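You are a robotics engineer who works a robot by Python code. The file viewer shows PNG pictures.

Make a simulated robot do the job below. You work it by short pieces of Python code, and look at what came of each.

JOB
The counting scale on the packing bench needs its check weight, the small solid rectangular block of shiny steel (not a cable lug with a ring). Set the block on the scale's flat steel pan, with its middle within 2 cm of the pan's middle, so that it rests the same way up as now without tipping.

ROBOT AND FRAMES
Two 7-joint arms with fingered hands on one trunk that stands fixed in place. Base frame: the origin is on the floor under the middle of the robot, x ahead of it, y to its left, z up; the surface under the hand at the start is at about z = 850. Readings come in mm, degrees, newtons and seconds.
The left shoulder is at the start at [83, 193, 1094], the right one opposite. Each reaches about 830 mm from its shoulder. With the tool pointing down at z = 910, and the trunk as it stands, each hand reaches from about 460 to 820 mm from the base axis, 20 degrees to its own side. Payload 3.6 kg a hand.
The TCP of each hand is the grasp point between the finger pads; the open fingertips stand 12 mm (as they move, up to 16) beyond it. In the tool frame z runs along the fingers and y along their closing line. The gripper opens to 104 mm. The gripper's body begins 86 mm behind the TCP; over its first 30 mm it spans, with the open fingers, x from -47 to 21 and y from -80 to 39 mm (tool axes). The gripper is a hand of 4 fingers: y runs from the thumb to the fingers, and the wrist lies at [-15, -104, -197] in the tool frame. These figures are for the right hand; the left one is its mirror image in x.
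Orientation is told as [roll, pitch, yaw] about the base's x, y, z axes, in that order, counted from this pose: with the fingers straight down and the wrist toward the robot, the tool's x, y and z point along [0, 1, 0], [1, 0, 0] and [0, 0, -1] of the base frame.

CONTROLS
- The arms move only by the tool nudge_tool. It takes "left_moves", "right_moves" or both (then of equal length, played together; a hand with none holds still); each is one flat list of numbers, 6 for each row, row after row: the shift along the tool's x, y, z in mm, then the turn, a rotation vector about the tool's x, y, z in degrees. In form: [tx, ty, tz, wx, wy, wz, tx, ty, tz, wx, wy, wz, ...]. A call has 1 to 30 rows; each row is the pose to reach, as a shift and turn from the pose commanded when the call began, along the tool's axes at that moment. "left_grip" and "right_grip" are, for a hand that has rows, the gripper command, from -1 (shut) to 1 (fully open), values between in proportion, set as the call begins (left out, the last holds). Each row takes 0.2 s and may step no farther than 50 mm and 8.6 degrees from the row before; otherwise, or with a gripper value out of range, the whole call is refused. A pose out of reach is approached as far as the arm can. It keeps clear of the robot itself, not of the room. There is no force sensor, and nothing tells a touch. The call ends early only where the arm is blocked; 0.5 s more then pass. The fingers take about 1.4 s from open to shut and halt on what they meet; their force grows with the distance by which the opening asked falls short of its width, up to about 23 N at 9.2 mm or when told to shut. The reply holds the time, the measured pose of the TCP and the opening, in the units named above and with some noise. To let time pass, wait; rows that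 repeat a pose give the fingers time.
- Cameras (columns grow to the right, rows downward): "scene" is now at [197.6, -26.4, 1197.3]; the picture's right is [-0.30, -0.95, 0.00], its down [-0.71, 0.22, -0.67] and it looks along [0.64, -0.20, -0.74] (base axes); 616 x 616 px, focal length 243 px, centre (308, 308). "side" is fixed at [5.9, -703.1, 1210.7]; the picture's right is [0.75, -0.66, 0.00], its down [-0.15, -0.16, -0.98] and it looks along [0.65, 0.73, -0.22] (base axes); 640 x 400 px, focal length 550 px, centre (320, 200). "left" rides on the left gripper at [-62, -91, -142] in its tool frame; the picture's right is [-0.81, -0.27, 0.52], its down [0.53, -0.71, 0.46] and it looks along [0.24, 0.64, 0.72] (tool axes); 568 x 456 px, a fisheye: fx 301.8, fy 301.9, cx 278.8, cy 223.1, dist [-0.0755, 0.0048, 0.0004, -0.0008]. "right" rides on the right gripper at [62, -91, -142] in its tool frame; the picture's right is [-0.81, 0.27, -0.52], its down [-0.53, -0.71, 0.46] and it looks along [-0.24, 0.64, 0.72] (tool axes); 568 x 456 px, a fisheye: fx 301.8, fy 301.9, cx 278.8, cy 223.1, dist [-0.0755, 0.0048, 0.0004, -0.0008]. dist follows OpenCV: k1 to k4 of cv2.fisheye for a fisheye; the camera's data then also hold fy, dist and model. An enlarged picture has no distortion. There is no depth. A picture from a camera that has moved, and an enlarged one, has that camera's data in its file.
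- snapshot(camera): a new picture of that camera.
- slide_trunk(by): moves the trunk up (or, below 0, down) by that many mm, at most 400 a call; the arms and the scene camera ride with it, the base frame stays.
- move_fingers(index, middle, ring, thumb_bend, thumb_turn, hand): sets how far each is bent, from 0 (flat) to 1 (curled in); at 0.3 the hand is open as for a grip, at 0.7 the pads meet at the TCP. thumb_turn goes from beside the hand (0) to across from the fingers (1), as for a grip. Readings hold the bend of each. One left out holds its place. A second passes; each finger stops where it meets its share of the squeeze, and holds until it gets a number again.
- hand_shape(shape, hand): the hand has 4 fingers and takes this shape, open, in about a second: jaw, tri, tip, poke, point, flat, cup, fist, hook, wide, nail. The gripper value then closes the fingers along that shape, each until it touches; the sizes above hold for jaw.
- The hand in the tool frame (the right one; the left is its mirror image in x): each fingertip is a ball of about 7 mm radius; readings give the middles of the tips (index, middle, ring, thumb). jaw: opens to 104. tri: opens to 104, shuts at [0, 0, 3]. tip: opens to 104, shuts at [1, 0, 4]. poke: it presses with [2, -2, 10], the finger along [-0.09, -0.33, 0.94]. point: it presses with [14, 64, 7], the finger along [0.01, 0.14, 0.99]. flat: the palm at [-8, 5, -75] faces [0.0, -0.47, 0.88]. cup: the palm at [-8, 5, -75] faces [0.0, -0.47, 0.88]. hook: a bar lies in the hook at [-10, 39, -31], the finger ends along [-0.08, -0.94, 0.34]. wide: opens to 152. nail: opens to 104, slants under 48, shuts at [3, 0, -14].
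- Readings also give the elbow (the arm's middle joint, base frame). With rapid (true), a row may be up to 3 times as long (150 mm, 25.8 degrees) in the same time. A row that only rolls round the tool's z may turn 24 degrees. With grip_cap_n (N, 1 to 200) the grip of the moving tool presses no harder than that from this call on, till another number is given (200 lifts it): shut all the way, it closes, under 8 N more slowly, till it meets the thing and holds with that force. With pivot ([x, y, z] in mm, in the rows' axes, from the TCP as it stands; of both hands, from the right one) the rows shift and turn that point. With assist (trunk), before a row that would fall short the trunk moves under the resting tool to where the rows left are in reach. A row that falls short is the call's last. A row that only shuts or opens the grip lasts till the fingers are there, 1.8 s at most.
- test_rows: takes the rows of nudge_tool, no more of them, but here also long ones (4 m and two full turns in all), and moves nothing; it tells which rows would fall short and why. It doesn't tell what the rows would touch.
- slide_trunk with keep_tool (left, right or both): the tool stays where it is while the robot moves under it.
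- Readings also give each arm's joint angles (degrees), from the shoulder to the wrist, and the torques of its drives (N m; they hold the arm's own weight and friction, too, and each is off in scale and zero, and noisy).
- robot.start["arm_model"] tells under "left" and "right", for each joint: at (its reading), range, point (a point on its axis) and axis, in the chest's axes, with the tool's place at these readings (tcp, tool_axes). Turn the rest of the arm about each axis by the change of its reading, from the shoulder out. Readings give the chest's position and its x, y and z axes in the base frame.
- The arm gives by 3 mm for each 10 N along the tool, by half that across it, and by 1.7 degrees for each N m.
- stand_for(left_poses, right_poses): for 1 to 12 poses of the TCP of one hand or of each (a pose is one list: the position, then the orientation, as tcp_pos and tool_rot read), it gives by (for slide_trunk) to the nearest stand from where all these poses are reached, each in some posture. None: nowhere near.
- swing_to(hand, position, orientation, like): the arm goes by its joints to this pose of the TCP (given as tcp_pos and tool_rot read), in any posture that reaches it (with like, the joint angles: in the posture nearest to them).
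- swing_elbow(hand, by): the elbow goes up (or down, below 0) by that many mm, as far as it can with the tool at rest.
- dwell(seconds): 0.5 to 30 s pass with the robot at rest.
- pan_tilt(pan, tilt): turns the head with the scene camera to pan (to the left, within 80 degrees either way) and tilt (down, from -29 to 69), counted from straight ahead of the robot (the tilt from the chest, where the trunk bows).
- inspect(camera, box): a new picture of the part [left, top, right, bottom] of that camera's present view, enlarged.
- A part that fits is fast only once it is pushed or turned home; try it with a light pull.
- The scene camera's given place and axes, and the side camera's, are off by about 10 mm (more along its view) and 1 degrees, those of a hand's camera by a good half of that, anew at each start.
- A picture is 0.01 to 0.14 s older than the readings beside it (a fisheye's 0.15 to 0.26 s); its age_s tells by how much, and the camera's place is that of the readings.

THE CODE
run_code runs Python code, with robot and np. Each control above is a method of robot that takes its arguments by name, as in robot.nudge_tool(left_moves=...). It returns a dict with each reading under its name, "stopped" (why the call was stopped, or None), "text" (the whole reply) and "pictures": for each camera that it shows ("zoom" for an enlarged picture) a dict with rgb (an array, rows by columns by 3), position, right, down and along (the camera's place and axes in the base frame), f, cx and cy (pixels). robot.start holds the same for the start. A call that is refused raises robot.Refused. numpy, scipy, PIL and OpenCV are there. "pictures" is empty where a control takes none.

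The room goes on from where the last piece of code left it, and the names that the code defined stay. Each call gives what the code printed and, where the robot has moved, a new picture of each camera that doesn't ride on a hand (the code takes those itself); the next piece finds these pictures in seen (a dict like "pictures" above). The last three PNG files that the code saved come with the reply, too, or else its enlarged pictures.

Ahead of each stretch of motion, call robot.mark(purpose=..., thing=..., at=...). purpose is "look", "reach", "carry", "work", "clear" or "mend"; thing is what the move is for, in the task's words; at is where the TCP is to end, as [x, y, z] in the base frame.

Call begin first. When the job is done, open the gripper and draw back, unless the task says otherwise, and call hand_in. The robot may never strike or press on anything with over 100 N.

Request:
begin()

```text
The code runs in /workdir/runs/start0.
clock: 0.0
left_tcp_pos: [445.4, 95.0, 1176.9]
left_tool_rot: [-0.1, 0.0, 0.1]
left_gripper_width: 103.5
left_shape: jaw
left_bend: [0.3, 0.3, 0.3, 0.3, 0.97]
left_fingertips: [[-5.8, 58.0, 3.1], [10.7, 58.6, 4.2], [28.2, 60.6, 0.2], [0.0, -58.7, 2.0]]
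left_joint angles: [150.4, 36.7, -65.2, 110.7, 89.4, -110.5, 72.4]
left_joint torques: [12.44, -1.24, 5.88, -3.37, -0.4, 0.3, -0.11]
left_elbow: [313.2, 357.2, 1226.8]
right_tcp_pos: [420.9, -221.9, 1122.4]
right_tool_rot: [0.0, 0.0, 0.1]
right_gripper_width: 103.7
right_shape: jaw
right_bend: [0.3, 0.3, 0.3, 0.3, 0.97]
right_fingertips: [[6.0, 58.2, 3.0], [-10.7, 58.4, 4.3], [-28.0, 59.2, -0.6], [-0.4, -58.4, 1.6]]
right_joint angles: [34.4, 127.5, 31.5, 125.4, -69.9, 65.4, -127.8]
right_joint torques: [6.63, 6.06, 4.72, -2.87, -0.53, -0.36, 0.06]
right_elbow: [104.1, -430.1, 1296.0]
trunk travel left (down, up): [-325.0, 211.0]
chest position: [65.2, 0.1, 1104.9]
chest axes: [[0.8388, 0.0003, -0.5444], [-0.0004, 1.0, 0.0], [0.5444, 0.0002, 0.8388]]
head pan, tilt: [-17.3, 47.9]
at 0 s; pictures: scene, side
```

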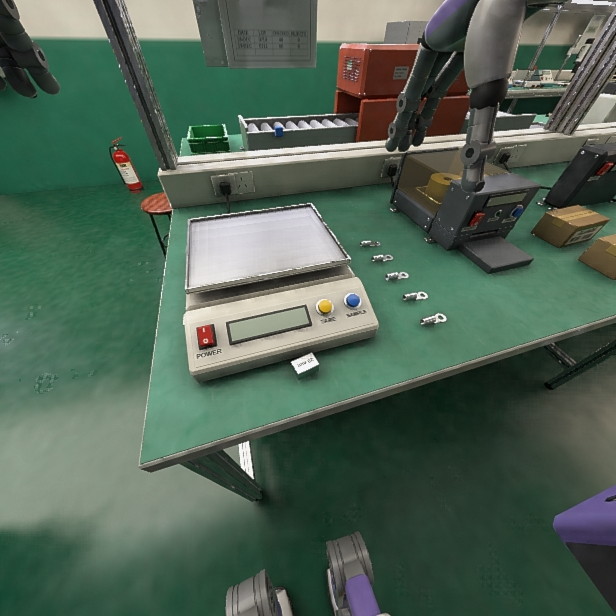

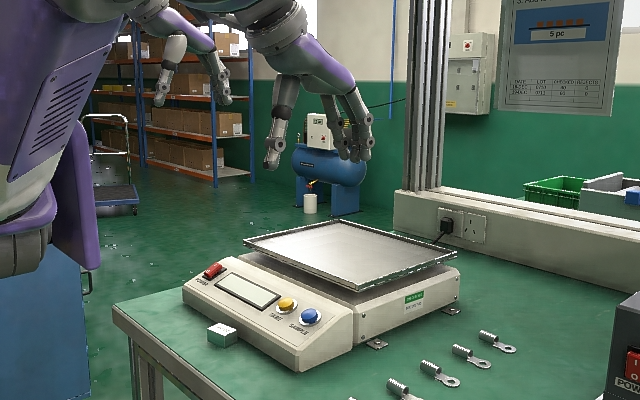

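```python
from PIL import Image
print(robot.start.keys())
for k,v in robot.start['pictures'].items():
    print(k,{a:b for a,b in v.items() if a!='rgb'})
z1=robot.inspect(camera='scene',box=[275,335,335,395])['pictures']['zoom']
z2=robot.inspect(camera='side',box=[190,305,255,365])['pictures']['zoom']
for z in (z1,z2):
    print({a:b for a,b in z.items() if a!='rgb'}, z['rgb'].shape)
Image.fromarray(z1['rgb']).save('z1.png');Image.fromarray(z2['rgb']).save('z2.png')
print(robot.start['arm_model'])
```

```text
dict_keys(['stopped', 'text', 'clock', 'left_tcp_pos', 'left_tool_rot', 'left_gripper_width', 'left_shape', 'left_bend', 'left_fingertips', 'left_joint angles', 'left_joint torques', 'left_elbow', 'right_tcp_pos', 'right_tool_rot', 'right_gripper_width', 'right_shape', 'right_bend', 'right_fingertips', 'right_joint angles', 'right_joint torques', 'right_elbow', 'trunk travel left (down, up)', 'chest position', 'chest axes', 'head pan, tilt', 'pictures', 'arm_model'])
scene {'position': array([ 197.6,  -26.4, 1197.3]), 'right': array([-0.2972, -0.9548,  0.    ]), 'down': array([-0.7083,  0.2205, -0.6706]), 'along': array([ 0.6403, -0.1993, -0.7418]), 'f': 243.4, 'cx': 308.0, 'cy': 308.0, 'age_s': 0.052}
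right {'position': array([ 329.4, -159.6, 1263.8]), 'right': array([ 0.2763, -0.8104,  0.5167]), 'down': array([-0.7126, -0.5335, -0.4556]), 'along': array([ 0.6449, -0.2424, -0.7249]), 'f': 301.8, 'cx': 278.8, 'cy': 223.1, 'fy': 301.9, 'dist': array([-0.0755,  0.0048,  0.0004, -0.0008]), 'model': 'fisheye', 'age_s': 0.201}
left {'position': array([ 355.8,   32.7, 1320. ]), 'right': array([-0.2733, -0.8119, -0.516 ]), 'down': array([-0.7156,  0.5301, -0.455 ]), 'along': array([ 0.6429,  0.2448, -0.7257]), 'f': 301.8, 'cx': 278.8, 'cy': 223.1, 'fy': 301.9, 'dist': array([-0.0755,  0.0048,  0.0004, -0.0008]), 'model': 'fisheye', 'age_s': 0.165}
side {'position': array([   5.9, -703.1, 1210.7]), 'right': array([ 0.7469, -0.6649,  0.    ]), 'down': array([-0.1462, -0.1642, -0.9755]), 'along': array([ 0.6487,  0.7286, -0.2199]), 'f': 549.5, 'cx': 320.0, 'cy': 200.0, 'age_s': 0.024}
{'position': array([ 197.6,  -26.4, 1197.3]), 'right': array([-0.2972, -0.9548,  0.    ]), 'down': array([-0.7083,  0.2205, -0.6706]), 'along': array([ 0.6403, -0.1993, -0.7418]), 'f': 2498.5, 'cx': 338.8, 'cy': -277.2, 'age_s': 0.052} (616, 616, 3)
{'position': array([   5.9, -703.1, 1210.7]), 'right': array([ 0.7469, -0.6649,  0.    ]), 'down': array([-0.1462, -0.1642, -0.9755]), 'along': array([ 0.6487,  0.7286, -0.2199]), 'f': 3663.3, 'cx': 970.0, 'cy': -700.0, 'age_s': 0.024} (400, 640, 3)
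{'left': {'at': [150.42, 36.67, -65.16, 110.67, 89.41, -110.5, 72.38], 'range': [[-66.0, 170.0], [-23.0, 147.0], [-147.0, 147.0], [2.0, 144.0], [-164.0, 164.0], [-115.0, 115.0], [-172.0, 172.0]], 'point': [[20.0, 124.6, 0.0], [20.0, 192.6, 0.0], [57.1, 248.5, 65.3], [140.7, 357.7, 237.4], [129.2, 284.3, 299.3], [83.9, 109.6, 375.4], [135.5, 109.6, 356.6]], 'axis': [[0.0, -1.0, 0.0], [-0.8697, 0.0, 0.4936], [-0.3959, -0.5971, -0.6976], [0.9131, -0.3369, -0.2298], [0.2313, 0.8919, -0.3887], [-0.3265, -0.3052, -0.8946], [-0.9394, 0.0003, 0.3428]], 'slides': [False, False, False, False, False, False, False], 'tcp': [278.8, 94.5, 266.7], 'tool_axes': [[-0.0007, 1.0, -0.0026], [0.8391, 0.002, 0.544], [0.544, -0.0018, -0.8391]]}, 'right': {'at': [34.43, 127.47, 31.51, 125.38, -69.92, 65.4, -127.83], 'range': [[-66.0, 170.0], [-23.0, 147.0], [-147.0, 147.0], [2.0, 144.0], [-164.0, 164.0], [-115.0, 115.0], [-172.0, 172.0]], 'point': [[20.0, -124.6, 0.0], [20.0, -192.6, 0.0], [-12.2, -266.9, 47.0], [-73.6, -431.0, 180.6], [-20.3, -378.2, 241.6], [93.5, -237.5, 316.3], [145.2, -237.4, 297.5]], 'axis': [[0.0, -1.0, 0.0], [-0.8248, 0.0, -0.5654], [-0.3439, -0.7937, 0.5018], [-0.8137, 0.5186, 0.2626], [0.5812, 0.7188, 0.3814], [-0.2708, 0.6129, -0.7423], [0.9396, 0.0008, -0.3422]], 'slides': [False, False, False, False, False, False, False], 'tcp': [288.5, -222.3, 207.7], 'tool_axes': [[-0.001, 1.0, -0.0003], [0.8388, 0.001, 0.5445], [0.5445, 0.0003, -0.8388]]}}
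at 0 s; pictures: z1.png, z2.png
```

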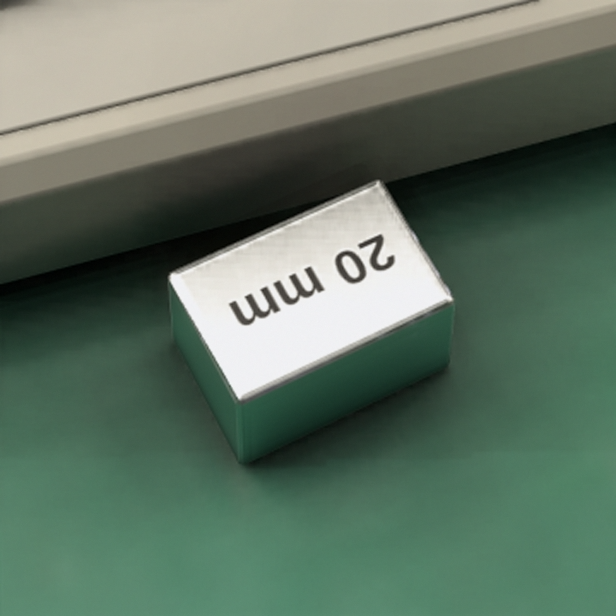

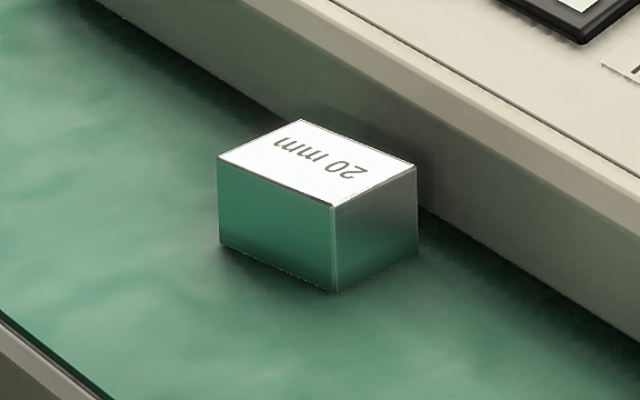

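```python
import cv2
def ray(c,u,v):
    if c.get('model')=='fisheye':
        K=np.array([[c['f'],0,c['cx']],[0,c['fy'],c['cy']],[0,0,1]])
        p=cv2.fisheye.undistortPoints(np.array([[[u,v]]],float),K,np.array(c['dist'],float))[0,0]
        x,y=p
    else:
        x=(u-c['cx'])/c['f'];y=(v-c['cy'])/c['f']
    d=x*np.array(c['right'])+y*np.array(c['down'])+np.array(c['along'])
    return np.array(c['position'],float),d/np.linalg.norm(d)
def tri(*rs):
    A=np.zeros((3,3));b=np.zeros(3)
    for o,d in rs:
        M=np.eye(3)-np.outer(d,d);A+=M;b+=M@o
    p=np.linalg.solve(A,b)
    return p,[np.linalg.norm(np.cross(p-o,d)) for o,d in rs]
def onz(r,z):
    o,d=r;return o+d*(z-o[2])/d[2]
def proj(c,p):
    q=np.array(p,float)-c['position']
    x,y,z=q@c['right'],q@c['down'],q@c['along']
    if c.get('model')=='fisheye':
        r=np.hypot(x,y);th=np.arctan2(r,z);k=c['dist']
        td=th*(1+k[0]*th**2+k[1]*th**4+k[2]*th**6+k[3]*th**8)
        return np.array([c['cx']+c['f']*td*x/r,c['cy']+c['fy']*td*y/r])
    return np.array([c['cx']+c['f']*x/z,c['cy']+c['f']*y/z])
np.set_printoptions(precision=1,suppress=True)
# corners: near-left, near-right, far-right, far-left
s=[(240,402),(453,300),(380,181),(170,274)]
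d=[(217,157),(334,207),(416,166),(301,119)]
for a,b in zip(s,d):
    print(tri(ray(z1,*a),ray(z2,*b)))
print('bottom',tri(ray(z1,243,463),ray(z2,220,243)),tri(ray(z1,448,366),ray(z2,335,293)))
z3=robot.inspect(camera='scene',box=[170,180,390,400])['pictures']['zoom']
z4=robot.inspect(camera='side',box=[170,190,490,390])['pictures']['zoom']
Image.fromarray(z3['rgb']).save('z3.png');Image.fromarray(z4['rgb']).save('z4.png')
L0=robot.snapshot(camera='left')['pictures']['left'];R0=robot.snapshot(camera='right')['pictures']['right']
Image.fromarray(np.hstack([L0['rgb'],R0['rgb']])).save('h.png')
```

```text
(array([363.1, -63. , 863.9]), [np.float64(0.29934646223745304), np.float64(0.299346462237503)])
(array([369.9, -97.9, 863.2]), [np.float64(0.24444312274475544), np.float64(0.24444312274468447)])
(array([392.5, -93.7, 863.4]), [np.float64(0.20962037484909102), np.float64(0.20962037484903118)])
(array([386.3, -58.6, 863.7]), [np.float64(0.3041746631747633), np.float64(0.30417466317495157)])
bottom (array([363. , -62.8, 844.2]), [np.float64(0.45846647043083777), np.float64(0.45846647043103095)]) (array([369.4, -97.6, 843.9]), [np.float64(0.17727292944445713), np.float64(0.17727292944446987)])
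at 0 s; pictures: z3.png, z4.png, h.png
```

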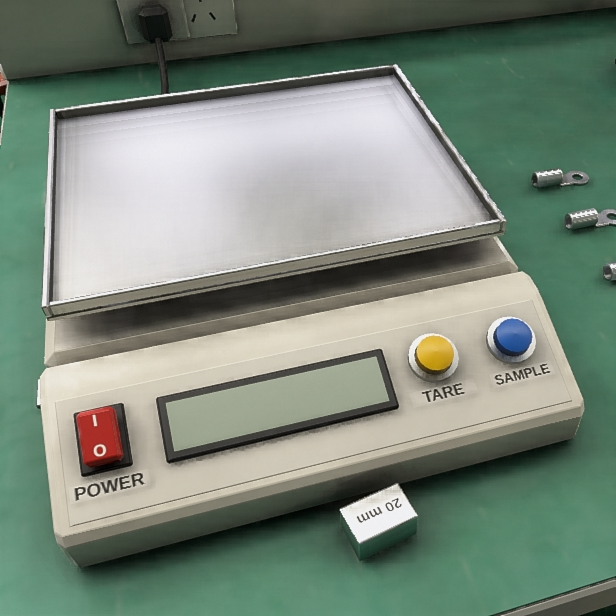

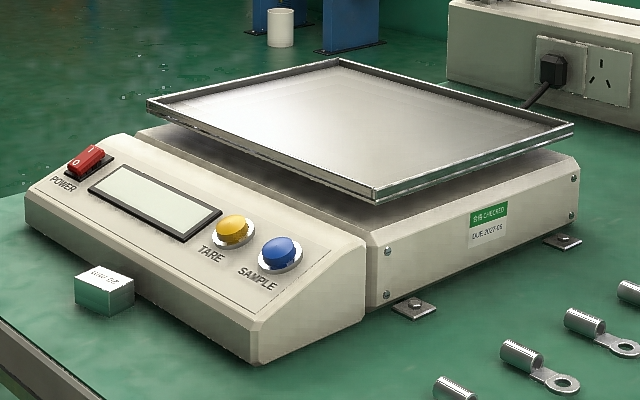

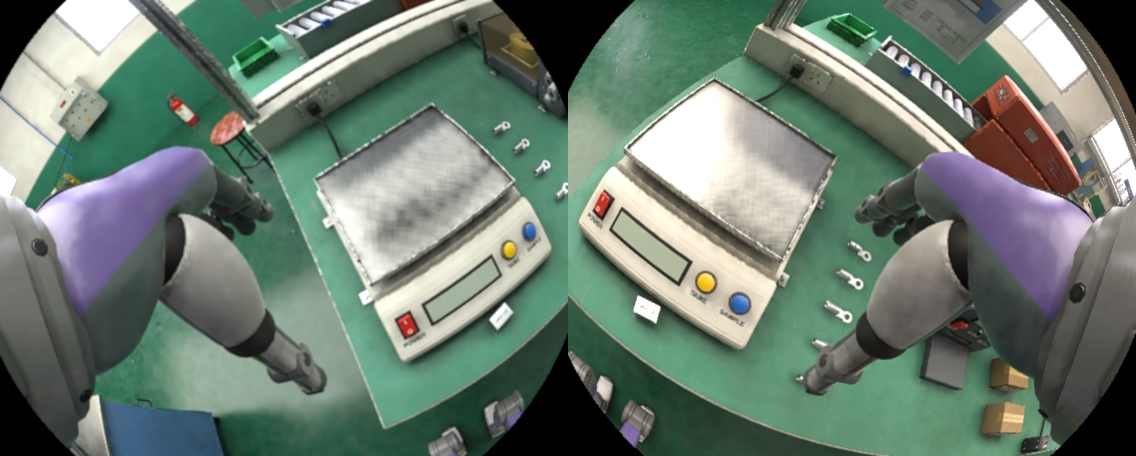

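```python
zl=robot.inspect(camera='left',box=[460,275,540,355])['pictures']['zoom']
zr=robot.inspect(camera='right',box=[38,270,118,350])['pictures']['zoom']
for z in (zl,zr):
    print({a:b for a,b in z.items() if a!='rgb'}, z['rgb'].shape)
Image.fromarray(np.hstack([zl['rgb'],zr['rgb']])).save('a.png')
zl2=robot.inspect(camera='left',box=[300,90,568,375])['pictures']['zoom']
zr2=robot.inspect(camera='right',box=[0,70,290,360])['pictures']['zoom']
for z in (zl2,zr2):
    print({a:b for a,b in z.items() if a!='rgb'}, z['rgb'].shape)
Image.fromarray(zl2['rgb']).resize((zl2['rgb'].shape[1]*2,zl2['rgb'].shape[0]*2),Image.LANCZOS).save('b.png')
Image.fromarray(zr2['rgb']).resize((zr2['rgb'].shape[1]*2,zr2['rgb'].shape[0]*2),Image.LANCZOS).save('c.png')
```

```text
{'position': array([ 355.8,   32.7, 1320. ]), 'right': array([-0.3, -0.8, -0.5]), 'down': array([-0.7,  0.5, -0.5]), 'along': array([ 0.6,  0.2, -0.7]), 'f': 675.4, 'cx': -487.9, 'cy': -52.5, 'age_s': 0.165} (568, 568, 3)
{'position': array([ 329.4, -159.6, 1263.8]), 'right': array([ 0.3, -0.8,  0.5]), 'down': array([-0.7, -0.5, -0.5]), 'along': array([ 0.6, -0.2, -0.7]), 'f': 852.0, 'cx': 1090.6, 'cy': -79.8, 'age_s': 0.201} (568, 568, 3)
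{'position': array([ 355.8,   32.7, 1320. ]), 'right': array([-0.3, -0.8, -0.5]), 'down': array([-0.7,  0.5, -0.5]), 'along': array([ 0.6,  0.2, -0.7]), 'f': 132.4, 'cx': 283.8, 'cy': 283.8, 'age_s': 0.165} (568, 568, 3)
{'position': array([ 329.4, -159.6, 1263.8]), 'right': array([ 0.3, -0.8,  0.5]), 'down': array([-0.7, -0.5, -0.5]), 'along': array([ 0.6, -0.2, -0.7]), 'f': 132.4, 'cx': 283.8, 'cy': 283.8, 'age_s': 0.201} (568, 568, 3)
at 0 s; pictures: a.png, b.png, c.png
```

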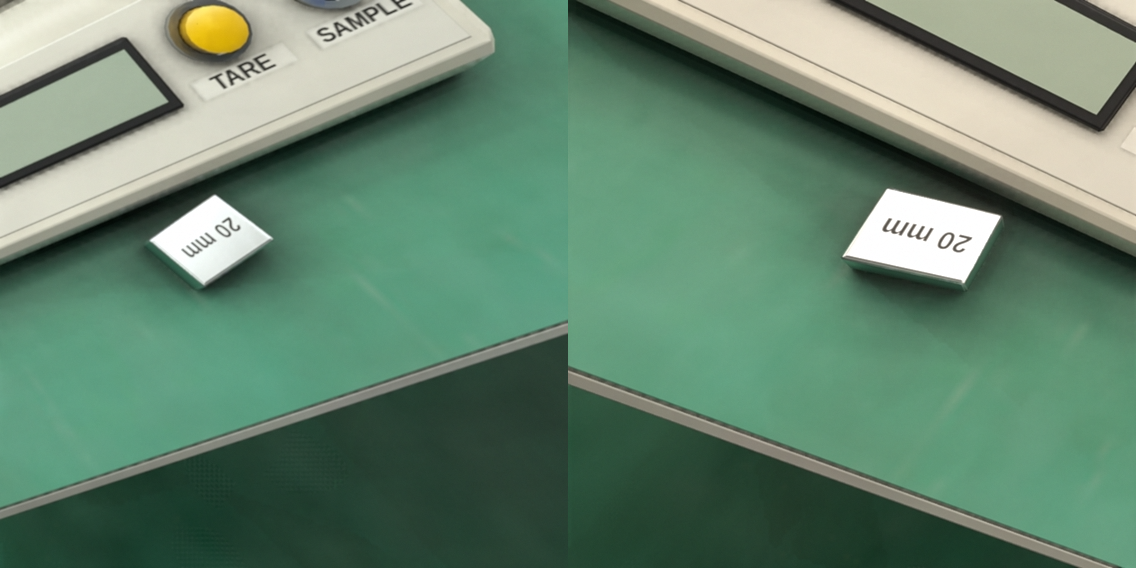

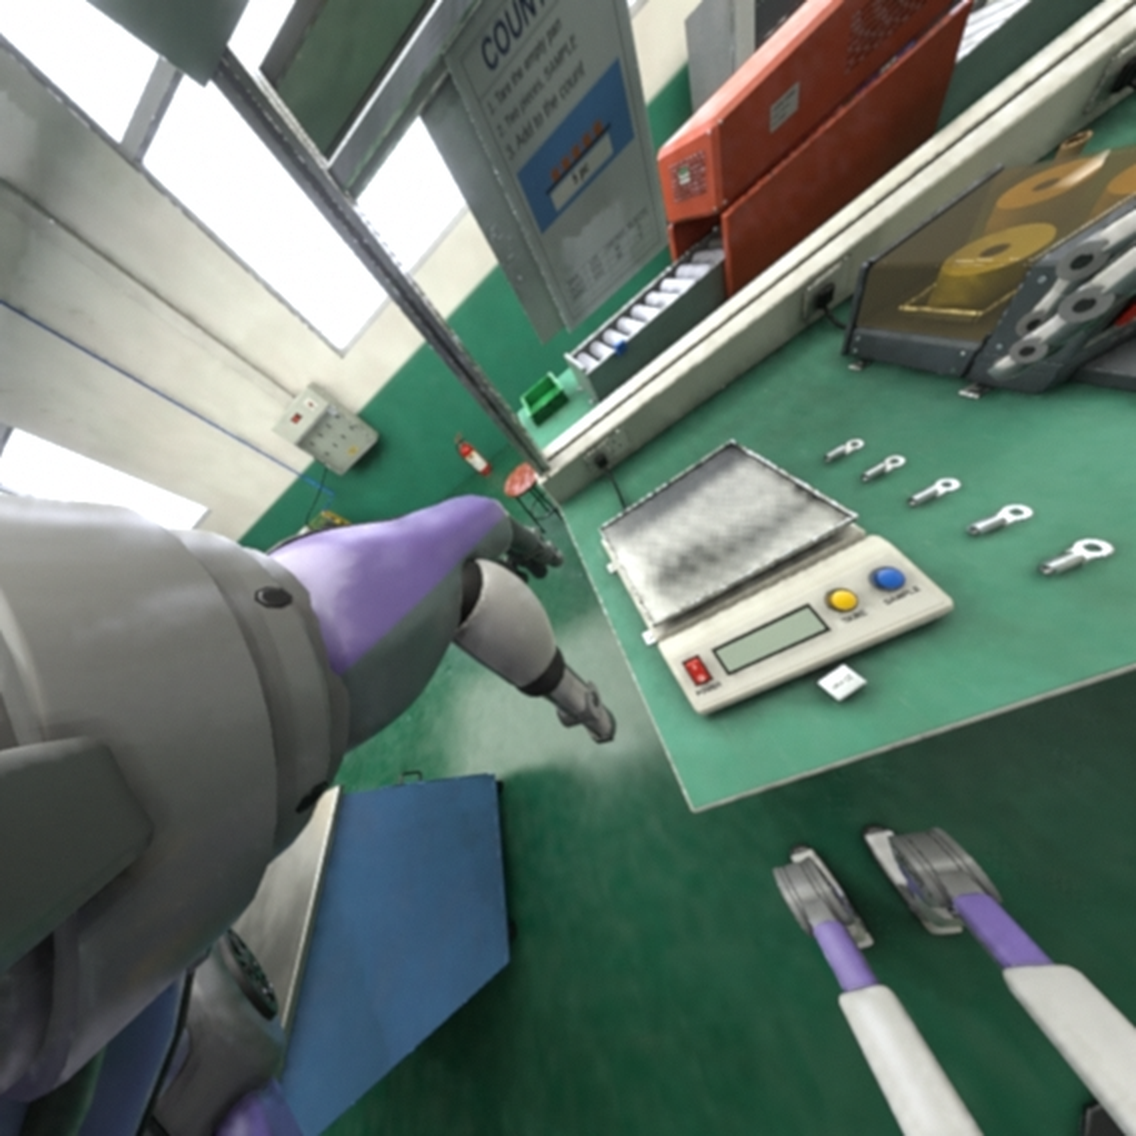

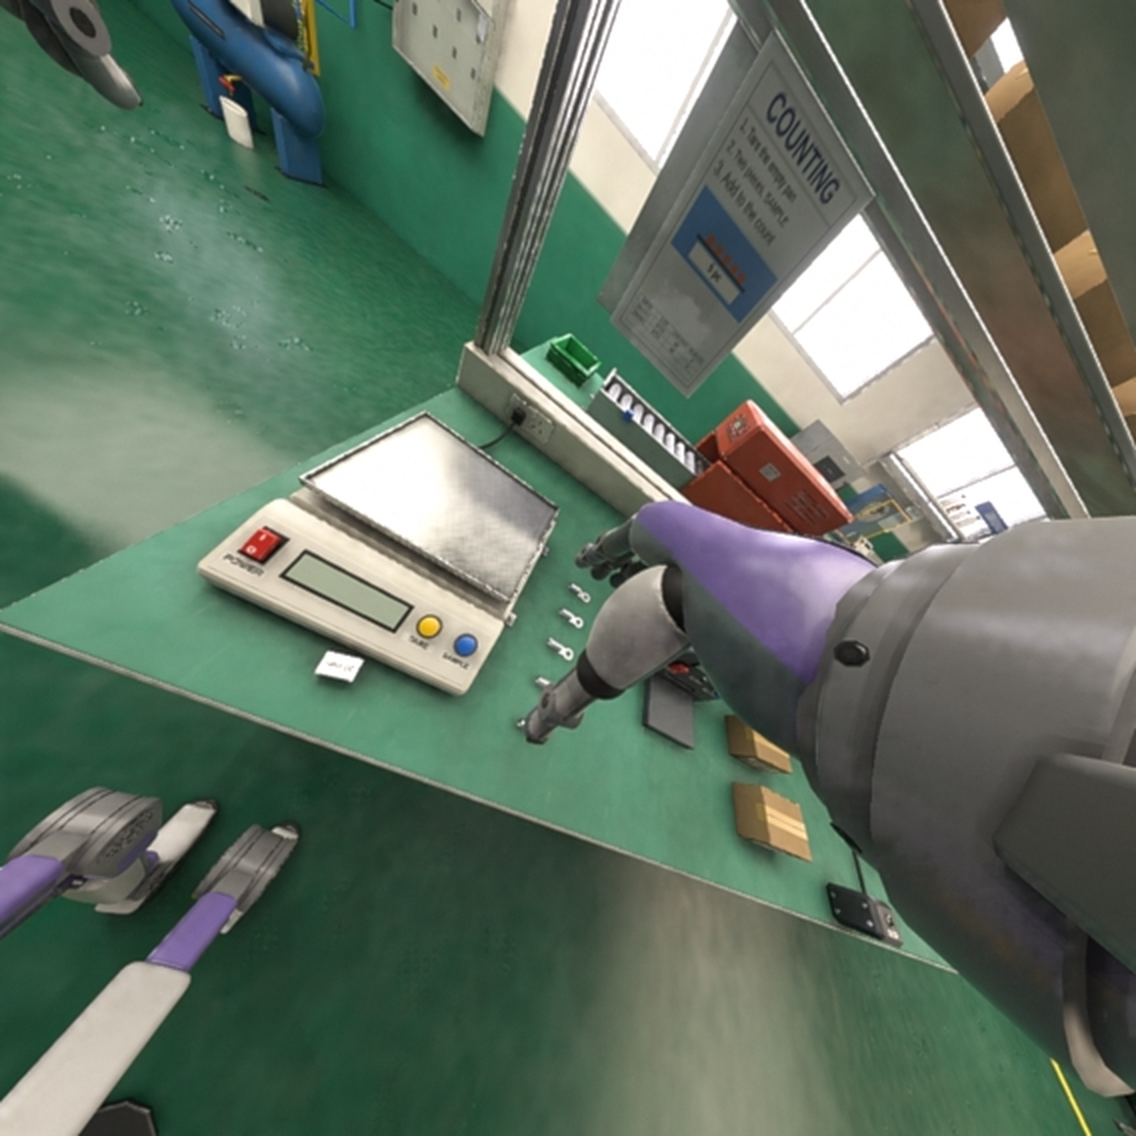

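```python
from PIL import ImageDraw
S0=robot.start['pictures']
pan_s=[(46,307),(505,218),(396,66),(51,110)]   # near-left, near-right, far-right, far-left (top of rim) in z3
pan_d=[(147,99),(377,190),(573,123),(338,58)]
pan=[]
for a,b in zip(pan_s,pan_d):
    p,e=tri(ray(z3,*a),ray(z4,*b));pan.append(p);print(p,np.round(e,2))
pan=np.array(pan);print(pan.mean(0))
blkL=[(203,288),(273,239),(215,195),(149,241)]
blkR=[(843-568,257),(963-568,283),(1002-568,215),(888-568,189)]
for a,b,c,e in zip(s,d,blkL,blkR):
    print(tri(ray(zl,*c),ray(zr,*e))[0],tri(ray(z1,*a),ray(z2,*b),ray(zl,*c),ray(zr,*e)))
def zoomat(cam,c,p,half):
    u,v=proj(c,p)
    H,W=c['rgb'].shape[:2]
    box=[max(0,u-half),max(0,v-half),min(W,u+half),min(H,v+half)]
    return robot.inspect(camera=cam,box=[float(round(b)) for b in box])['pictures']['zoom']
ZL=zoomat('left',L0,pan.mean(0),45)
print(ZL['f'],proj(ZL,pan[0]),proj(ZL,pan[1]),proj(ZL,pan[2]),proj(ZL,pan[3]))
ZR=zoomat('right',R0,pan.mean(0),45)
print(ZR['f'],[proj(ZR,p) for p in pan])
Image.fromarray(np.hstack([ZL['rgb'],ZR['rgb']])).save('a.png')
```

```text
[518.9  73.4 932.9] [0.6 0.6]
[ 519.6 -206.7  931.2] [1.1 1.1]
[ 749.4 -206.9  929.7] [1. 1.]
[751.4  74.9 930.9] [2.5 2.5]
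[634.8 -66.3 931.2]
[357.3 -66.3 859.4] (array([359.2, -65.5, 865.9]), [np.float64(3.961667843911808), np.float64(1.9331046459901902), np.float64(2.6795023093385777), np.float64(2.9393993157443483)])
[ 364.  -101.9  861.3] (array([ 365.9, -100.5,  865.5]), [np.float64(4.246357812534231), np.float64(1.876461581840498), np.float64(2.198080597143534), np.float64(2.8708890576635806)])
[387.1 -97.5 861.8] (array([388.7, -96.2, 865.5]), [np.float64(3.9263796533492745), np.float64(1.7500221904226176), np.float64(2.2798261292018545), np.float64(2.4698058440954562)])
[380.4 -62.1 860. ] (array([382.1, -61.3, 865.9]), [np.float64(4.079427958305418), np.float64(2.004604871515008), np.float64(2.4102388552270386), np.float64(2.980204063629992)])
1352.2 [ 27.5 818.5] [1050.5  265.1] [ 426.4 -112.5] [-245.5  334.7]
1392.4 [array([-531.9,  209.8]), array([568. , 857.1]), array([820.4, 380.9]), array([ 120.5, -131.7])]
at 0 s; pictures: a.png
```

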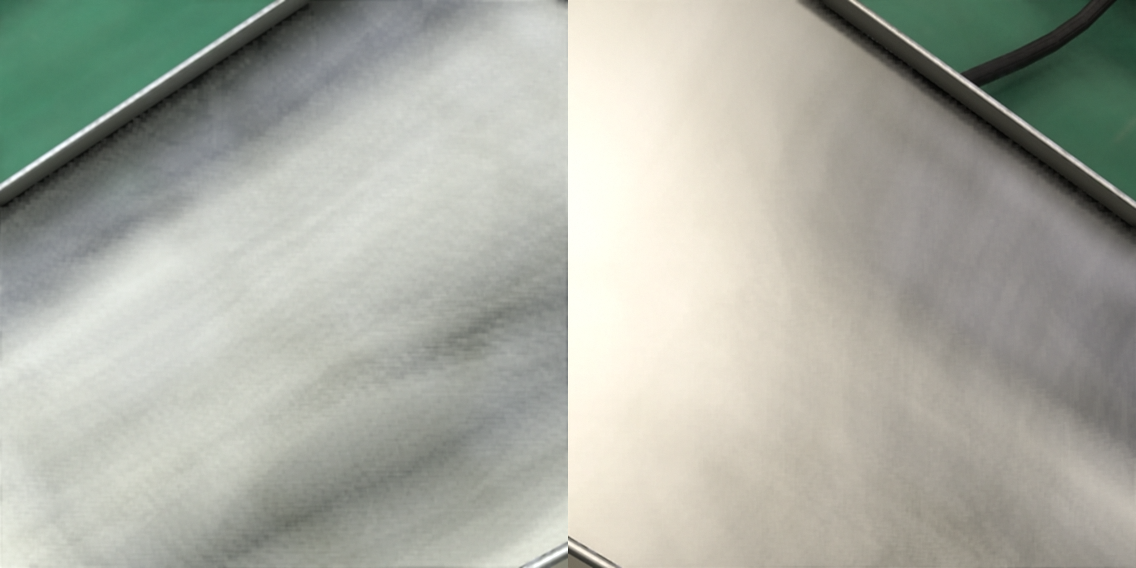

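```python
C0={'scene':S0['scene'],'side':S0['side'],'left':L0,'right':R0}
PZ={}
def crop(z,p,n=280,sc=1):
    u,v=proj(z,p);u0=int(round(u-n/2/sc));v0=int(round(v-n/2/sc))
    im=Image.fromarray(z['rgb']).crop((u0,v0,u0+n//sc,v0+n//sc)).resize((n,n),Image.LANCZOS)
    c=dict(z);c['f']=z['f']*sc;c['cx']=(z['cx']-u0)*sc;c['cy']=(z['cy']-v0)*sc;c['rgb']=np.array(im)
    return c
sheet=Image.new('RGB',(4*280,4*280))
for i,cam in enumerate(C0):
    for j,p in enumerate(pan):
        z=zoomat(cam,C0[cam],p,30 if cam!='side' else 40)
        c=crop(z,p);PZ[cam,j]=c
        sheet.paste(Image.fromarray(c['rgb']),(j*280,i*280))
sheet.save('a.png')
```

```text
at 0 s; pictures: a.png
```

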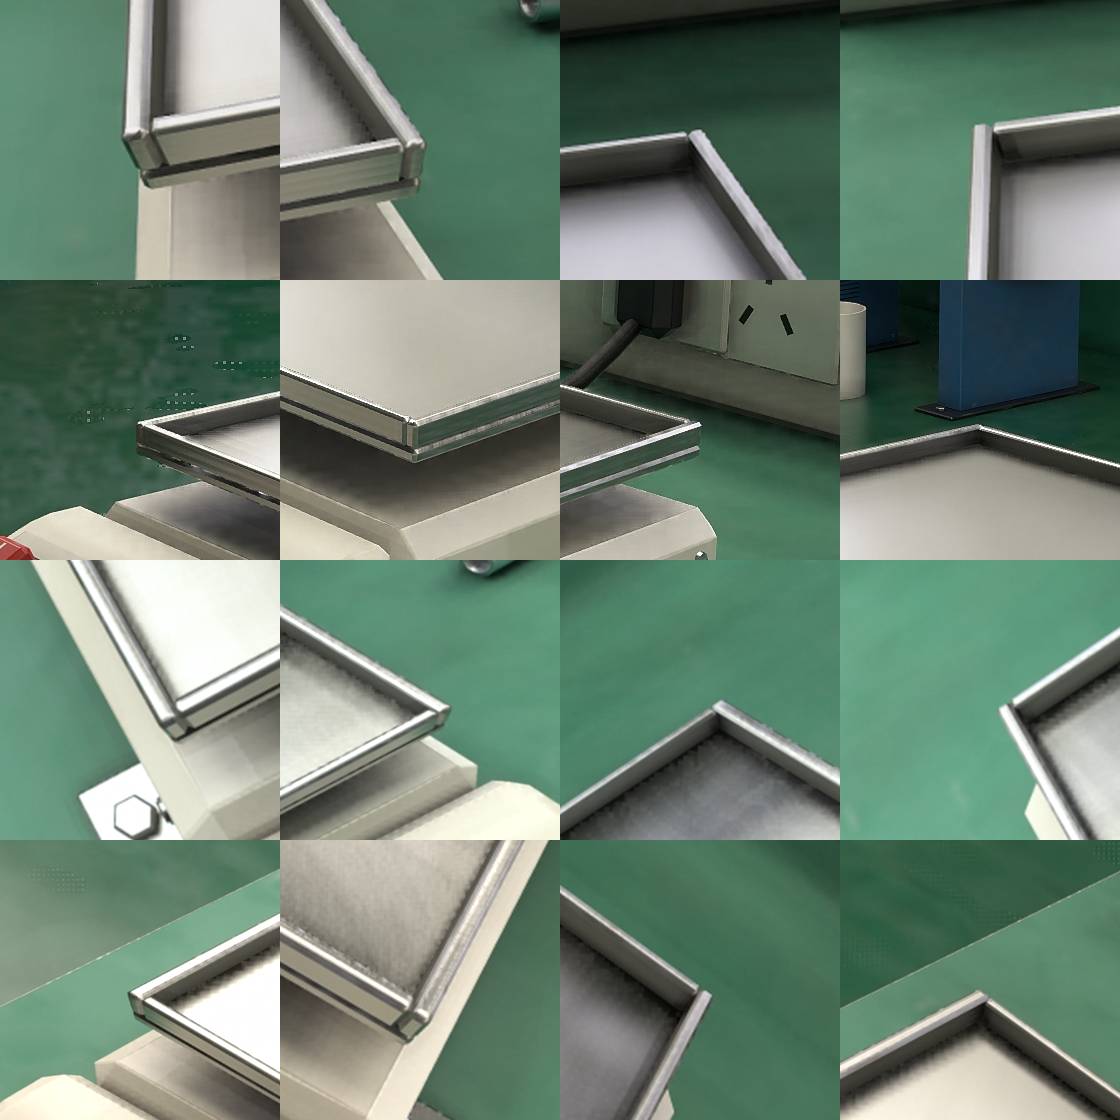

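```python
from scipy.optimize import least_squares
from scipy.spatial.transform import Rotation as Rot
obs=[]  # (camkey, picture, pointname, u, v)
pc={'scene':[(124,138),(142,143),(143,130),(135,125)],'side':[(137,144),(134,143),(140,144),(139,145)],
    'left':[(166,166),(170,148),(161,141),(160,149)],'right':[(129,154),(147,180),(152,155),(140,151)]}
for cam in pc:
    for j in range(4): obs.append((cam,PZ[cam,j],'pan%d'%j,*pc[cam][j]))
for cam,z,pts in (('scene',z1,s),('side',z2,d),('left',zl,blkL),('right',zr,blkR)):
    for j in range(4): obs.append((cam,z,'blk%d'%j,*pts[j]))
obs+= [('scene',z1,'bb0',243,463),('side',z2,'bb0',220,243),('scene',z1,'bb1',448,366),('side',z2,'bb1',335,293)]
def corr(c,x):
    # x: shift and rotation in the camera's own axes
    A=np.array([c['right'],c['down'],c['along']],float).T
    U,_,Vt=np.linalg.svd(A);A=U@Vt
    B=A@Rot.from_rotvec(np.radians(x[3:])).as_matrix()
    o=dict(c);o['position']=np.array(c['position'])+A@x[:3];o['right'],o['down'],o['along']=B.T
    return o
def BA(obs,known={},extra=None):
    cams=sorted({o[0] for o in obs});names=sorted({o[2] for o in obs}-set(known))
    P0=[tri(*[ray(o[1],o[3],o[4]) for o in obs if o[2]==n])[0] for n in names]
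    x0=np.r_[np.zeros(6*len(cams)),np.ravel(P0)]
    def un(x):
        X={c:x[6*i:6*i+6] for i,c in enumerate(cams)}
        P={n:x[6*len(cams)+3*i:][:3] for i,n in enumerate(names)};P.update(known)
        return X,P
    def f(x):
        X,P=un(x);r=[]
        for cam,z,n,u,v in obs:
            o,dd=ray(corr(z,X[cam]),u,v)
            r+=list(np.cross(P[n]-o,dd)/(1.5 if n in known else 0.5))
        for c in cams:
            k=1 if c in('scene','side') else .6
            r+=list(X[c][:3]/(np.array([5,5,8])*k))+list(X[c][3:]/(.6*k))
        zs=[P['pan%d'%j][2] for j in range(4)];r+=list((zs-np.mean(zs))/.4)
        zs=[P['blk%d'%j][2] for j in range(4)];r+=list((zs-np.mean(zs))/.3)
        r+=[(P['blk0'][2]-P['bb0'][2]-19.7)/.4,(P['blk1'][2]-P['bb1'][2]-19.7)/.4]
        return np.array(r)
    R=least_squares(f,x0)
    cov=np.linalg.inv(R.jac.T@R.jac);sd=un(np.sqrt(np.diag(cov)))[1]
    X,P=un(R.x)
    print('cost',R.cost)
    for c in X: print(c,np.round(X[c],2).tolist())
    for n in names: print(n,P[n],sd[n])
    return X,P
X,P=BA(obs)
za=robot.inspect(camera='scene',box=[320,270,400,350])['pictures']['zoom']
zb=robot.inspect(camera='side',box=[250,290,378,380])['pictures']['zoom']
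zc=robot.inspect(camera='scene',box=[175,315,255,395])['pictures']['zoom']
zd=robot.inspect(camera='side',box=[170,250,266,310])['pictures']['zoom']
Image.fromarray(np.hstack([za['rgb'],zc['rgb']])).save('a.png')
Image.fromarray(np.hstack([zb['rgb'],zd['rgb']])).save('b.png')
```

```text
cost 6.080521920216502
left [0.37, -0.61, -0.06, 0.2, 0.02, -0.21]
right [-0.76, -1.48, 0.74, 0.01, 0.09, -0.02]
scene [2.6, 0.92, -1.42, 0.05, 0.37, -0.37]
side [-1.62, 0.54, -2.74, 0.21, -0.04, -0.44]
bb0 [358.9 -67.6 847.7] [2.7 2.3 4.4]
bb1 [ 365.3 -102.1  847.6] [2.7 2.2 4.4]
blk0 [358.9 -67.4 867.3] [2.7 2.2 4.3]
blk1 [ 365.5 -102.3  867.2] [2.7 2.2 4.3]
blk2 [388.3 -98.  867.2] [2.7 2.2 4.3]
blk3 [381.7 -63.2 867.3] [2.7 2.3 4.3]
pan0 [512.9  69.8 935.4] [3.4 2.9 3.9]
pan1 [ 512.8 -209.5  935.4] [3.2 2.5 3.9]
pan2 [ 742.5 -210.   935.1] [5.  2.9 3.9]
pan3 [743.1  69.6 935.4] [5.3 3.3 4. ]
at 0 s; pictures: a.png, b.png
```

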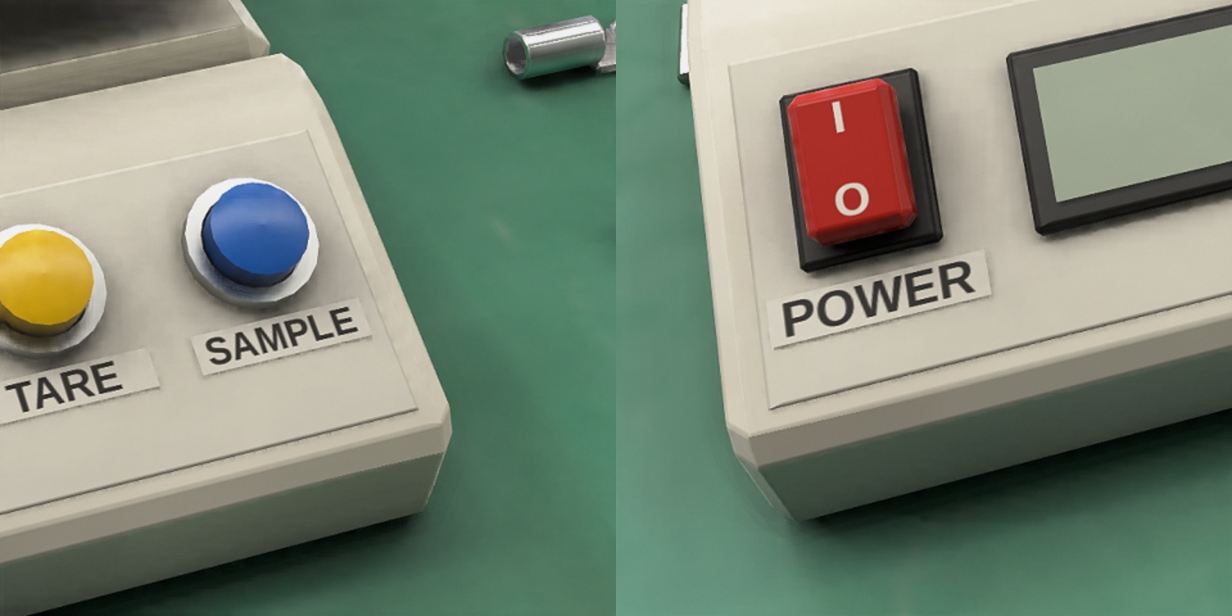

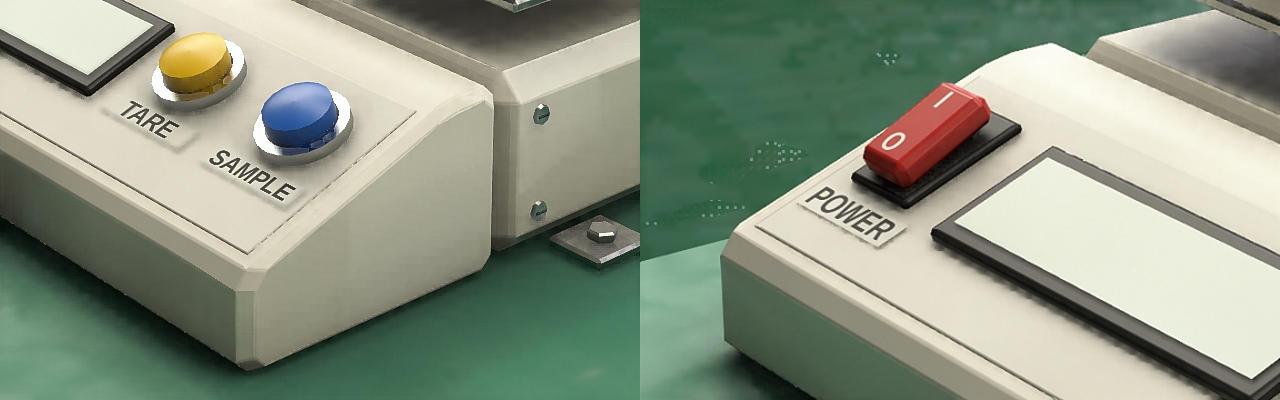

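```python
def T(*a): 
    p,e=tri(*[ray(corr(z,X[c]),u,v) for c,z,u,v in a]);return p,np.round(e,1)
print('front top right (chamfer top)',T(('scene',za,441,422),('side',zb,247,269)))
print('front right (chamfer low)',T(('scene',za,443,453),('side',zb,236,291)))
print('front top left',T(('scene',zc,750-616,437),('side',zd,735-640,232)))
print('front left low',T(('scene',zc,759-616,466),('side',zd,721-640,256)))
print('tare',T(('scene',za,42,270),('side',zb,193,50)))
print('sample',T(('scene',za,259,224),('side',zb,297,101)))
print('panel top right',T(('scene',za,308,131),('side',zb,417,112)))
print('panel low right',T(('scene',za,417,410),('side',zb,249,252)))
# pan floor: inner corner far-left, far-right
for cam,j,uv in (('scene',3,(1003-840,163)),('side',3,(981-840,445-280)),('scene',2,(690-560,166))):
    o,dd=ray(corr(PZ[cam,j],X[cam]),*uv)
    t=(P['pan%d'%j][0]-3-o[0])/dd[0];print(cam,j,o+t*dd)
def Rtool(rpy):
    R0_=np.array([[0,1,0],[1,0,0],[0,0,-1]],float).T
    return Rot.from_euler('xyz',rpy,degrees=True).as_matrix()@R0_
cur={'pos':np.array(robot.start['right_tcp_pos']),'R':Rtool(robot.start['right_tool_rot'])}
def row(p,R,base):
    return list(base['R'].T@(np.array(p)-base['pos']))+list(np.degrees(Rot.from_matrix(base['R'].T@R).as_rotvec()))
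bc=np.mean([P['blk%d'%j] for j in range(4)],0);print(bc)
for yaw in (10.7,100.7,-79.3):
    for z in (860,):
        print(yaw,robot.stand_for(right_poses=[[bc[0],bc[1],z,0,0,yaw],[628,-70,940,0,0,yaw]])['text'])
        print(robot.test_rows(right_moves=row([bc[0],bc[1],950],Rtool([0,0,yaw]),cur)+row([bc[0],bc[1],z],Rtool([0,0,yaw]),cur)+row([bc[0],bc[1],980],Rtool([0,0,yaw]),cur)+row([628,-70,980],Rtool([0,0,yaw]),cur)+row([628,-70,940],Rtool([0,0,yaw]),cur))['text'])
```

```text
front top right (chamfer top) (array([ 400.7, -216.4,  878.8]), array([0., 0.]))
front right (chamfer low) (array([ 396.8, -216.1,  873.2]), array([0.3, 0.3]))
front top left (array([400.9,  76.8, 879. ]), array([0.1, 0.1]))
front left low (array([397.2,  76.9, 873.8]), array([0.3, 0.3]))
tare (array([ 443.2, -137.9,  907.7]), array([0.1, 0.1]))
sample (array([ 443.1, -188. ,  907.3]), array([0.2, 0.2]))
panel top right (array([ 469.3, -212.6,  904.7]), array([0.1, 0.1]))
panel low right (array([ 404.5, -212.1,  880.7]), array([0.5, 0.5]))
scene 3 [740.1  66.5 927.9]
side 3 [740.1  65.2 928.5]
scene 2 [ 739.5 -206.4  928.4]
[373.6 -82.7 867.3]
10.7 by: 100.0
right hand would fall short: row 1, 2, 3, 4, 5 (row 1: joint 4 at its end (1 is at the shoulder); short by 87.0 mm and 4.0 degrees; another posture of the arm reaches the last pose; with assist the robot looks for a place from which the rows are in reach)
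right fingertips at the last pose, as now bent (base frame): [[684.0, -54.0, 937.0], [688.0, -70.0, 936.0], [691.0, -87.0, 940.0], [570.0, -81.0, 938.0]]
100.7 by: None
right hand would fall short: row 1, 2, 3, 4, 5 (row 1: joint 1, 7 at its end (1 is at the shoulder); short by 87.0 mm and 40.0 degrees; another posture of the arm reaches the last pose; with assist the robot looks for a place from which the rows are in reach)
right fingertips at the last pose, as now bent (base frame): [[612.0, -15.0, 937.0], [628.0, -11.0, 936.0], [645.0, -7.0, 940.0], [639.0, -129.0, 938.0]]
-79.3 by: 0.0
right hand would fall short: row 1, 2, 3, 4, 5 (row 1: joint 2, 6 at its end (1 is at the shoulder); short by 70.0 mm and 24.0 degrees; another posture of the arm reaches the last pose; with assist the robot looks for a place from which the rows are in reach)
right fingertips at the last pose, as now bent (base frame): [[645.0, -126.0, 937.0], [628.0, -131.0, 936.0], [612.0, -134.0, 940.0], [617.0, -13.0, 938.0]]
at 0 s; pictures: scene, side
```

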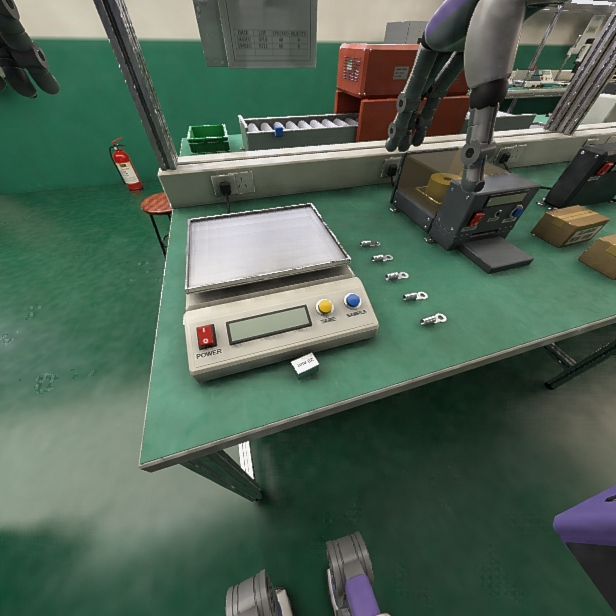

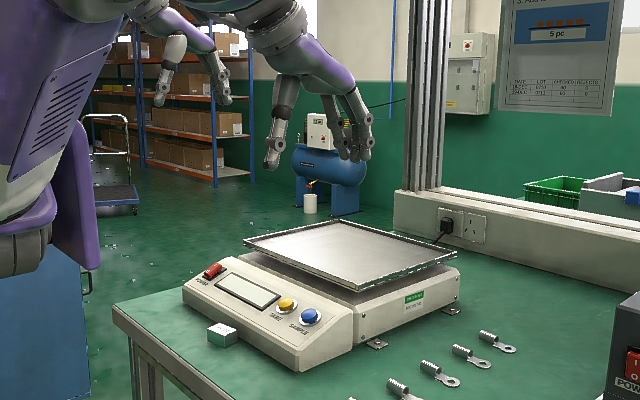

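```python
AM=robot.start['arm_model']
chest0=(np.array(robot.start['chest position']),np.array(robot.start['chest axes']).T)
def fk(hand,q,chest=chest0,full=False):
    m=AM[hand];R=np.eye(3);t=np.zeros(3);pts=[]
    for i in range(7):
        a=np.array(m['axis'][i]);a=a/np.linalg.norm(a);p=np.array(m['point'][i])
        pts.append(chest[0]+chest[1]@(R@p+t))
        Ri=Rot.from_rotvec(a*np.radians(q[i]-m['at'][i])).as_matrix()
        t=R@(p-Ri@p)+t;R=R@Ri
    pos=chest[0]+chest[1]@(R@np.array(m['tcp'])+t);Rt=chest[1]@R@np.array(m['tool_axes']).T
    return (pos,Rt,pts) if full else (pos,Rt)
print(fk('right',AM['right']['at']))
def ik(hand,p,R,q0,chest=chest0,w=0.02,margin=3):
    rg=np.array(AM[hand]['range']);q0=np.clip(q0,rg[:,0]+margin+.01,rg[:,1]-margin-.01)
    def f(q):
        a,B=fk(hand,q,chest)
        return np.r_[a-p,3*np.degrees(Rot.from_matrix(B@R.T).as_rotvec()),w*(q-q0)]
    r=least_squares(f,q0,bounds=(rg[:,0]+margin,rg[:,1]-margin),max_nfev=60)
    return r.x,np.linalg.norm(r.fun[:6])
def G(yaw,tilt,roll=0):
    # tilt>0: fingers point forward (hand leans toward the robot), about the block's long axis
    ax=np.array([-np.sin(np.radians(10.7)),np.cos(np.radians(10.7)),0])
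    return Rot.from_rotvec(-ax*np.radians(tilt)).as_matrix()@Rtool([0,0,yaw])@Rot.from_rotvec([np.radians(roll),0,0]).as_matrix()
def rpy(R):
    return Rot.from_matrix(R@Rtool([0,0,0]).T).as_euler('xyz',degrees=True)
gp=np.array([bc[0],bc[1],860]);pp=np.array([628,-70,941])
for hand in('right','left'):
  for yaw in (100.7,-79.3):
    for tilt in (-30,-15,0,15,30):
        R=G(yaw,tilt)
        q=np.array(AM[hand]['at']);p0,Ra=fk(hand,q)
        rv=Rot.from_matrix(R@Ra.T).as_rotvec();worst=0
        for t in np.linspace(0,1,9)[1:]:
            q,e=ik(hand,p0+(gp+[0,0,60]-p0)*t,Rot.from_rotvec(rv*t).as_matrix()@Ra,q);worst=max(worst,e)
        q,e=ik(hand,gp,R,q)
        sf=robot.stand_for(**{hand+'_poses':[list(gp)+list(rpy(R))]})['text']
        print(hand,yaw,tilt,'z',R[:,2].round(2).tolist(),q.round(),round(worst,1),round(e,1),fk(hand,q,full=True)[2][3].round(),sf)
```

```text
(array([ 420.4, -222.1, 1122.1]), array([[-0.,  1.,  0.],
       [ 1.,  0.,  0.],
       [ 0.,  0., -1.]]))
right 100.7 -30 z [-0.49, -0.09, -0.87] [ -63.  134.   93.  126.  -83.   69. -169.] 99.3 105.7 [ 319. -396. 1071.] by: 0.0
right 100.7 -15 z [-0.25, -0.05, -0.97] [ -13.  144.   23.  139. -108.    3. -169.] 90.8 79.0 [ 288. -366. 1254.] by: 0.0
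right 100.7 0 z [0.0, 0.0, -1.0] [ -10.  144.   17.  130. -161.  -19. -126.] 58.1 29.9 [ 279. -369. 1262.] by: 0.0
right 100.7 15 z [0.25, 0.05, -0.97] [  -8.  144.   19.  137. -161.   -5. -133.] 32.2 5.0 [ 272. -368. 1270.] by: 0.0
right 100.7 30 z [0.49, 0.09, -0.87] [ -12.  134.   23.  141. -161.    5. -148.] 23.9 14.5 [ 262. -408. 1233.] by: 100.0
right -79.3 -30 z [-0.49, -0.09, -0.87] [-58. 144.  86. 118. -80. 112. -24.] 71.5 71.0 [ 352. -352. 1089.] by: 0.0
right -79.3 -15 z [-0.25, -0.05, -0.97] [-58. 144.  88. 126. -88. 112. -15.] 58.7 58.5 [ 352. -352. 1087.] by: 0.0
right -79.3 0 z [0.0, 0.0, -1.0] [-59. 144.  88. 134. -97. 112.  -5.] 50.7 50.9 [ 352. -352. 1085.] by: 0.0
right -79.3 15 z [0.25, 0.05, -0.97] [ -59.  144.   85.  141. -108.  112.    5.] 48.2 48.9 [ 351. -352. 1083.] by: 0.0
right -79.3 30 z [0.49, 0.09, -0.87] [ -60.  144.   83.  141. -116.  112.    9.] 60.4 60.4 [ 351. -352. 1075.] by: 100.0
left 100.7 -30 z [-0.49, -0.09, -0.87] [ 137.  -18. -123.   64.  139. -107.  160.] 0.0 0.0 [ 367.   75. 1149.] by: 0.0
left 100.7 -15 z [-0.25, -0.05, -0.97] [ 147.  -20. -126.   76.  140.  -95.  169.] 0.0 2.3 [ 349.   64. 1195.] by: 0.0
left 100.7 0 z [0.0, 0.0, -1.0] [ 158.  -20. -130.   87.  141.  -82.  169.] 21.6 33.1 [ 327.   65. 1242.] by: 0.0
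left 100.7 15 z [0.25, 0.05, -0.97] [ 166.  -20. -132.   95.  142.  -72.  169.] 57.1 66.7 [ 303.   66. 1276.] by: 0.0
left 100.7 30 z [0.49, 0.09, -0.87] [ 167.  -20. -132.   95.  138.  -71.  169.] 95.3 103.4 [ 301.   66. 1278.] by: -100.0
left -79.3 -30 z [-0.49, -0.09, -0.87] [ 96.  25. -69. 104.  98. -68.  -0.] 0.0 0.0 [348. 300. 968.] by: 0.0
left -79.3 -15 z [-0.25, -0.05, -0.97] [101.  27. -75. 114.  85. -64.   7.] 0.0 0.0 [355. 310. 994.] by: 0.0
left -79.3 0 z [0.0, 0.0, -1.0] [107.  27. -81. 124.  69. -63.  17.] 0.0 0.0 [ 363.  310. 1020.] by: 0.0
left -79.3 15 z [0.25, 0.05, -0.97] [113.  25. -89. 132.  51. -67.  28.] 0.0 0.0 [ 373.  297. 1042.] by: 0.0
left -79.3 30 z [0.49, 0.09, -0.87] [ 119.   19. -100.  138.   33.  -75.   38.] 0.0 0.0 [ 385.  268. 1067.] by: 0.0
at 0 s; pictures: scene, side
```

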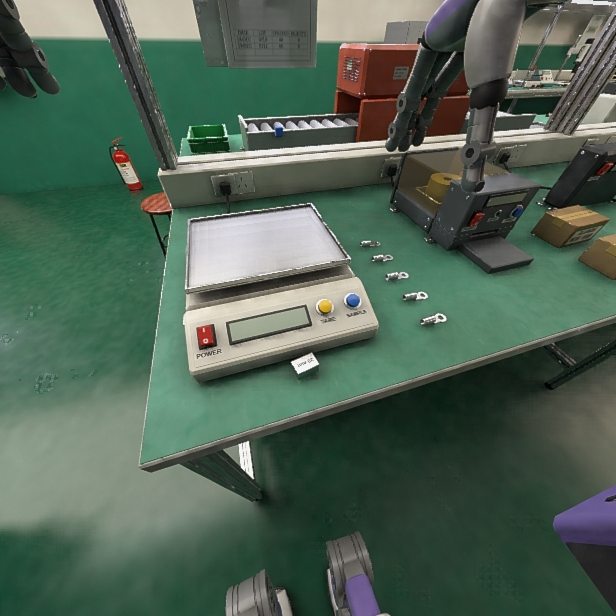

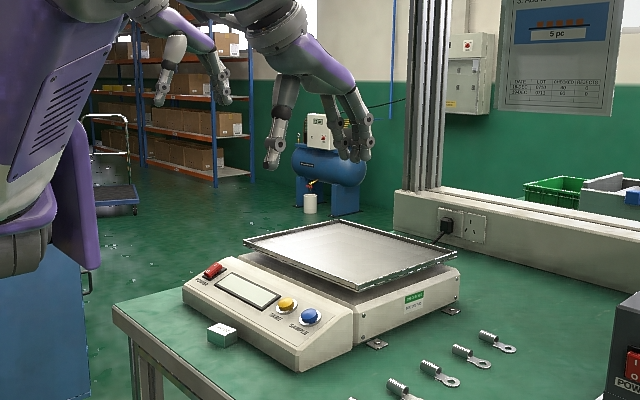

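```python
cur={'pos':np.array(robot.start['left_tcp_pos']),'R':Rtool(robot.start['left_tool_rot'])}
for tilt in (10,20,25,30,35):
    R=G(-79.3,tilt)
    r=robot.test_rows(left_moves=row(gp+[-5,0,70],R,cur)+row(gp,R,cur)+row(gp+[-5,0,70],R,cur)+row([470,-78,985],R,cur)+row([628,-70,975],R,cur)+row(pp,R,cur))
    print(tilt,rpy(R),r['text'])
print(r.keys())
```

```text
10 [ 10.    0.  -79.3] every row is in reach
left fingertips at the last pose, as now bent (base frame): [[633.0, -128.0, 937.0], [650.0, -126.0, 939.0], [666.0, -124.0, 946.0], [617.0, -12.0, 939.0]]
20 [ 20.    0.  -79.3] every row is in reach
left fingertips at the last pose, as now bent (base frame): [[634.0, -128.0, 936.0], [650.0, -126.0, 941.0], [665.0, -125.0, 950.0], [617.0, -12.0, 939.0]]
25 [ 25.    0.  -79.3] every row is in reach
left fingertips at the last pose, as now bent (base frame): [[634.0, -128.0, 936.0], [650.0, -126.0, 942.0], [664.0, -125.0, 953.0], [617.0, -12.0, 939.0]]
30 [ 30.    0.  -79.3] every row is in reach
left fingertips at the last pose, as now bent (base frame): [[635.0, -128.0, 935.0], [650.0, -126.0, 943.0], [663.0, -125.0, 955.0], [618.0, -12.0, 939.0]]
35 [ 35.    0.  -79.3] every row is in reach
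left fingertips at the last pose, as now bent (base frame): [[635.0, -128.0, 935.0], [650.0, -126.0, 944.0], [661.0, -125.0, 957.0], [618.0, -12.0, 939.0]]
dict_keys(['stopped', 'text', 'every row is in reach', 'left fingertips at the last pose, as now bent (base frame)', 'pictures'])
at 0 s; pictures: scene, side
```

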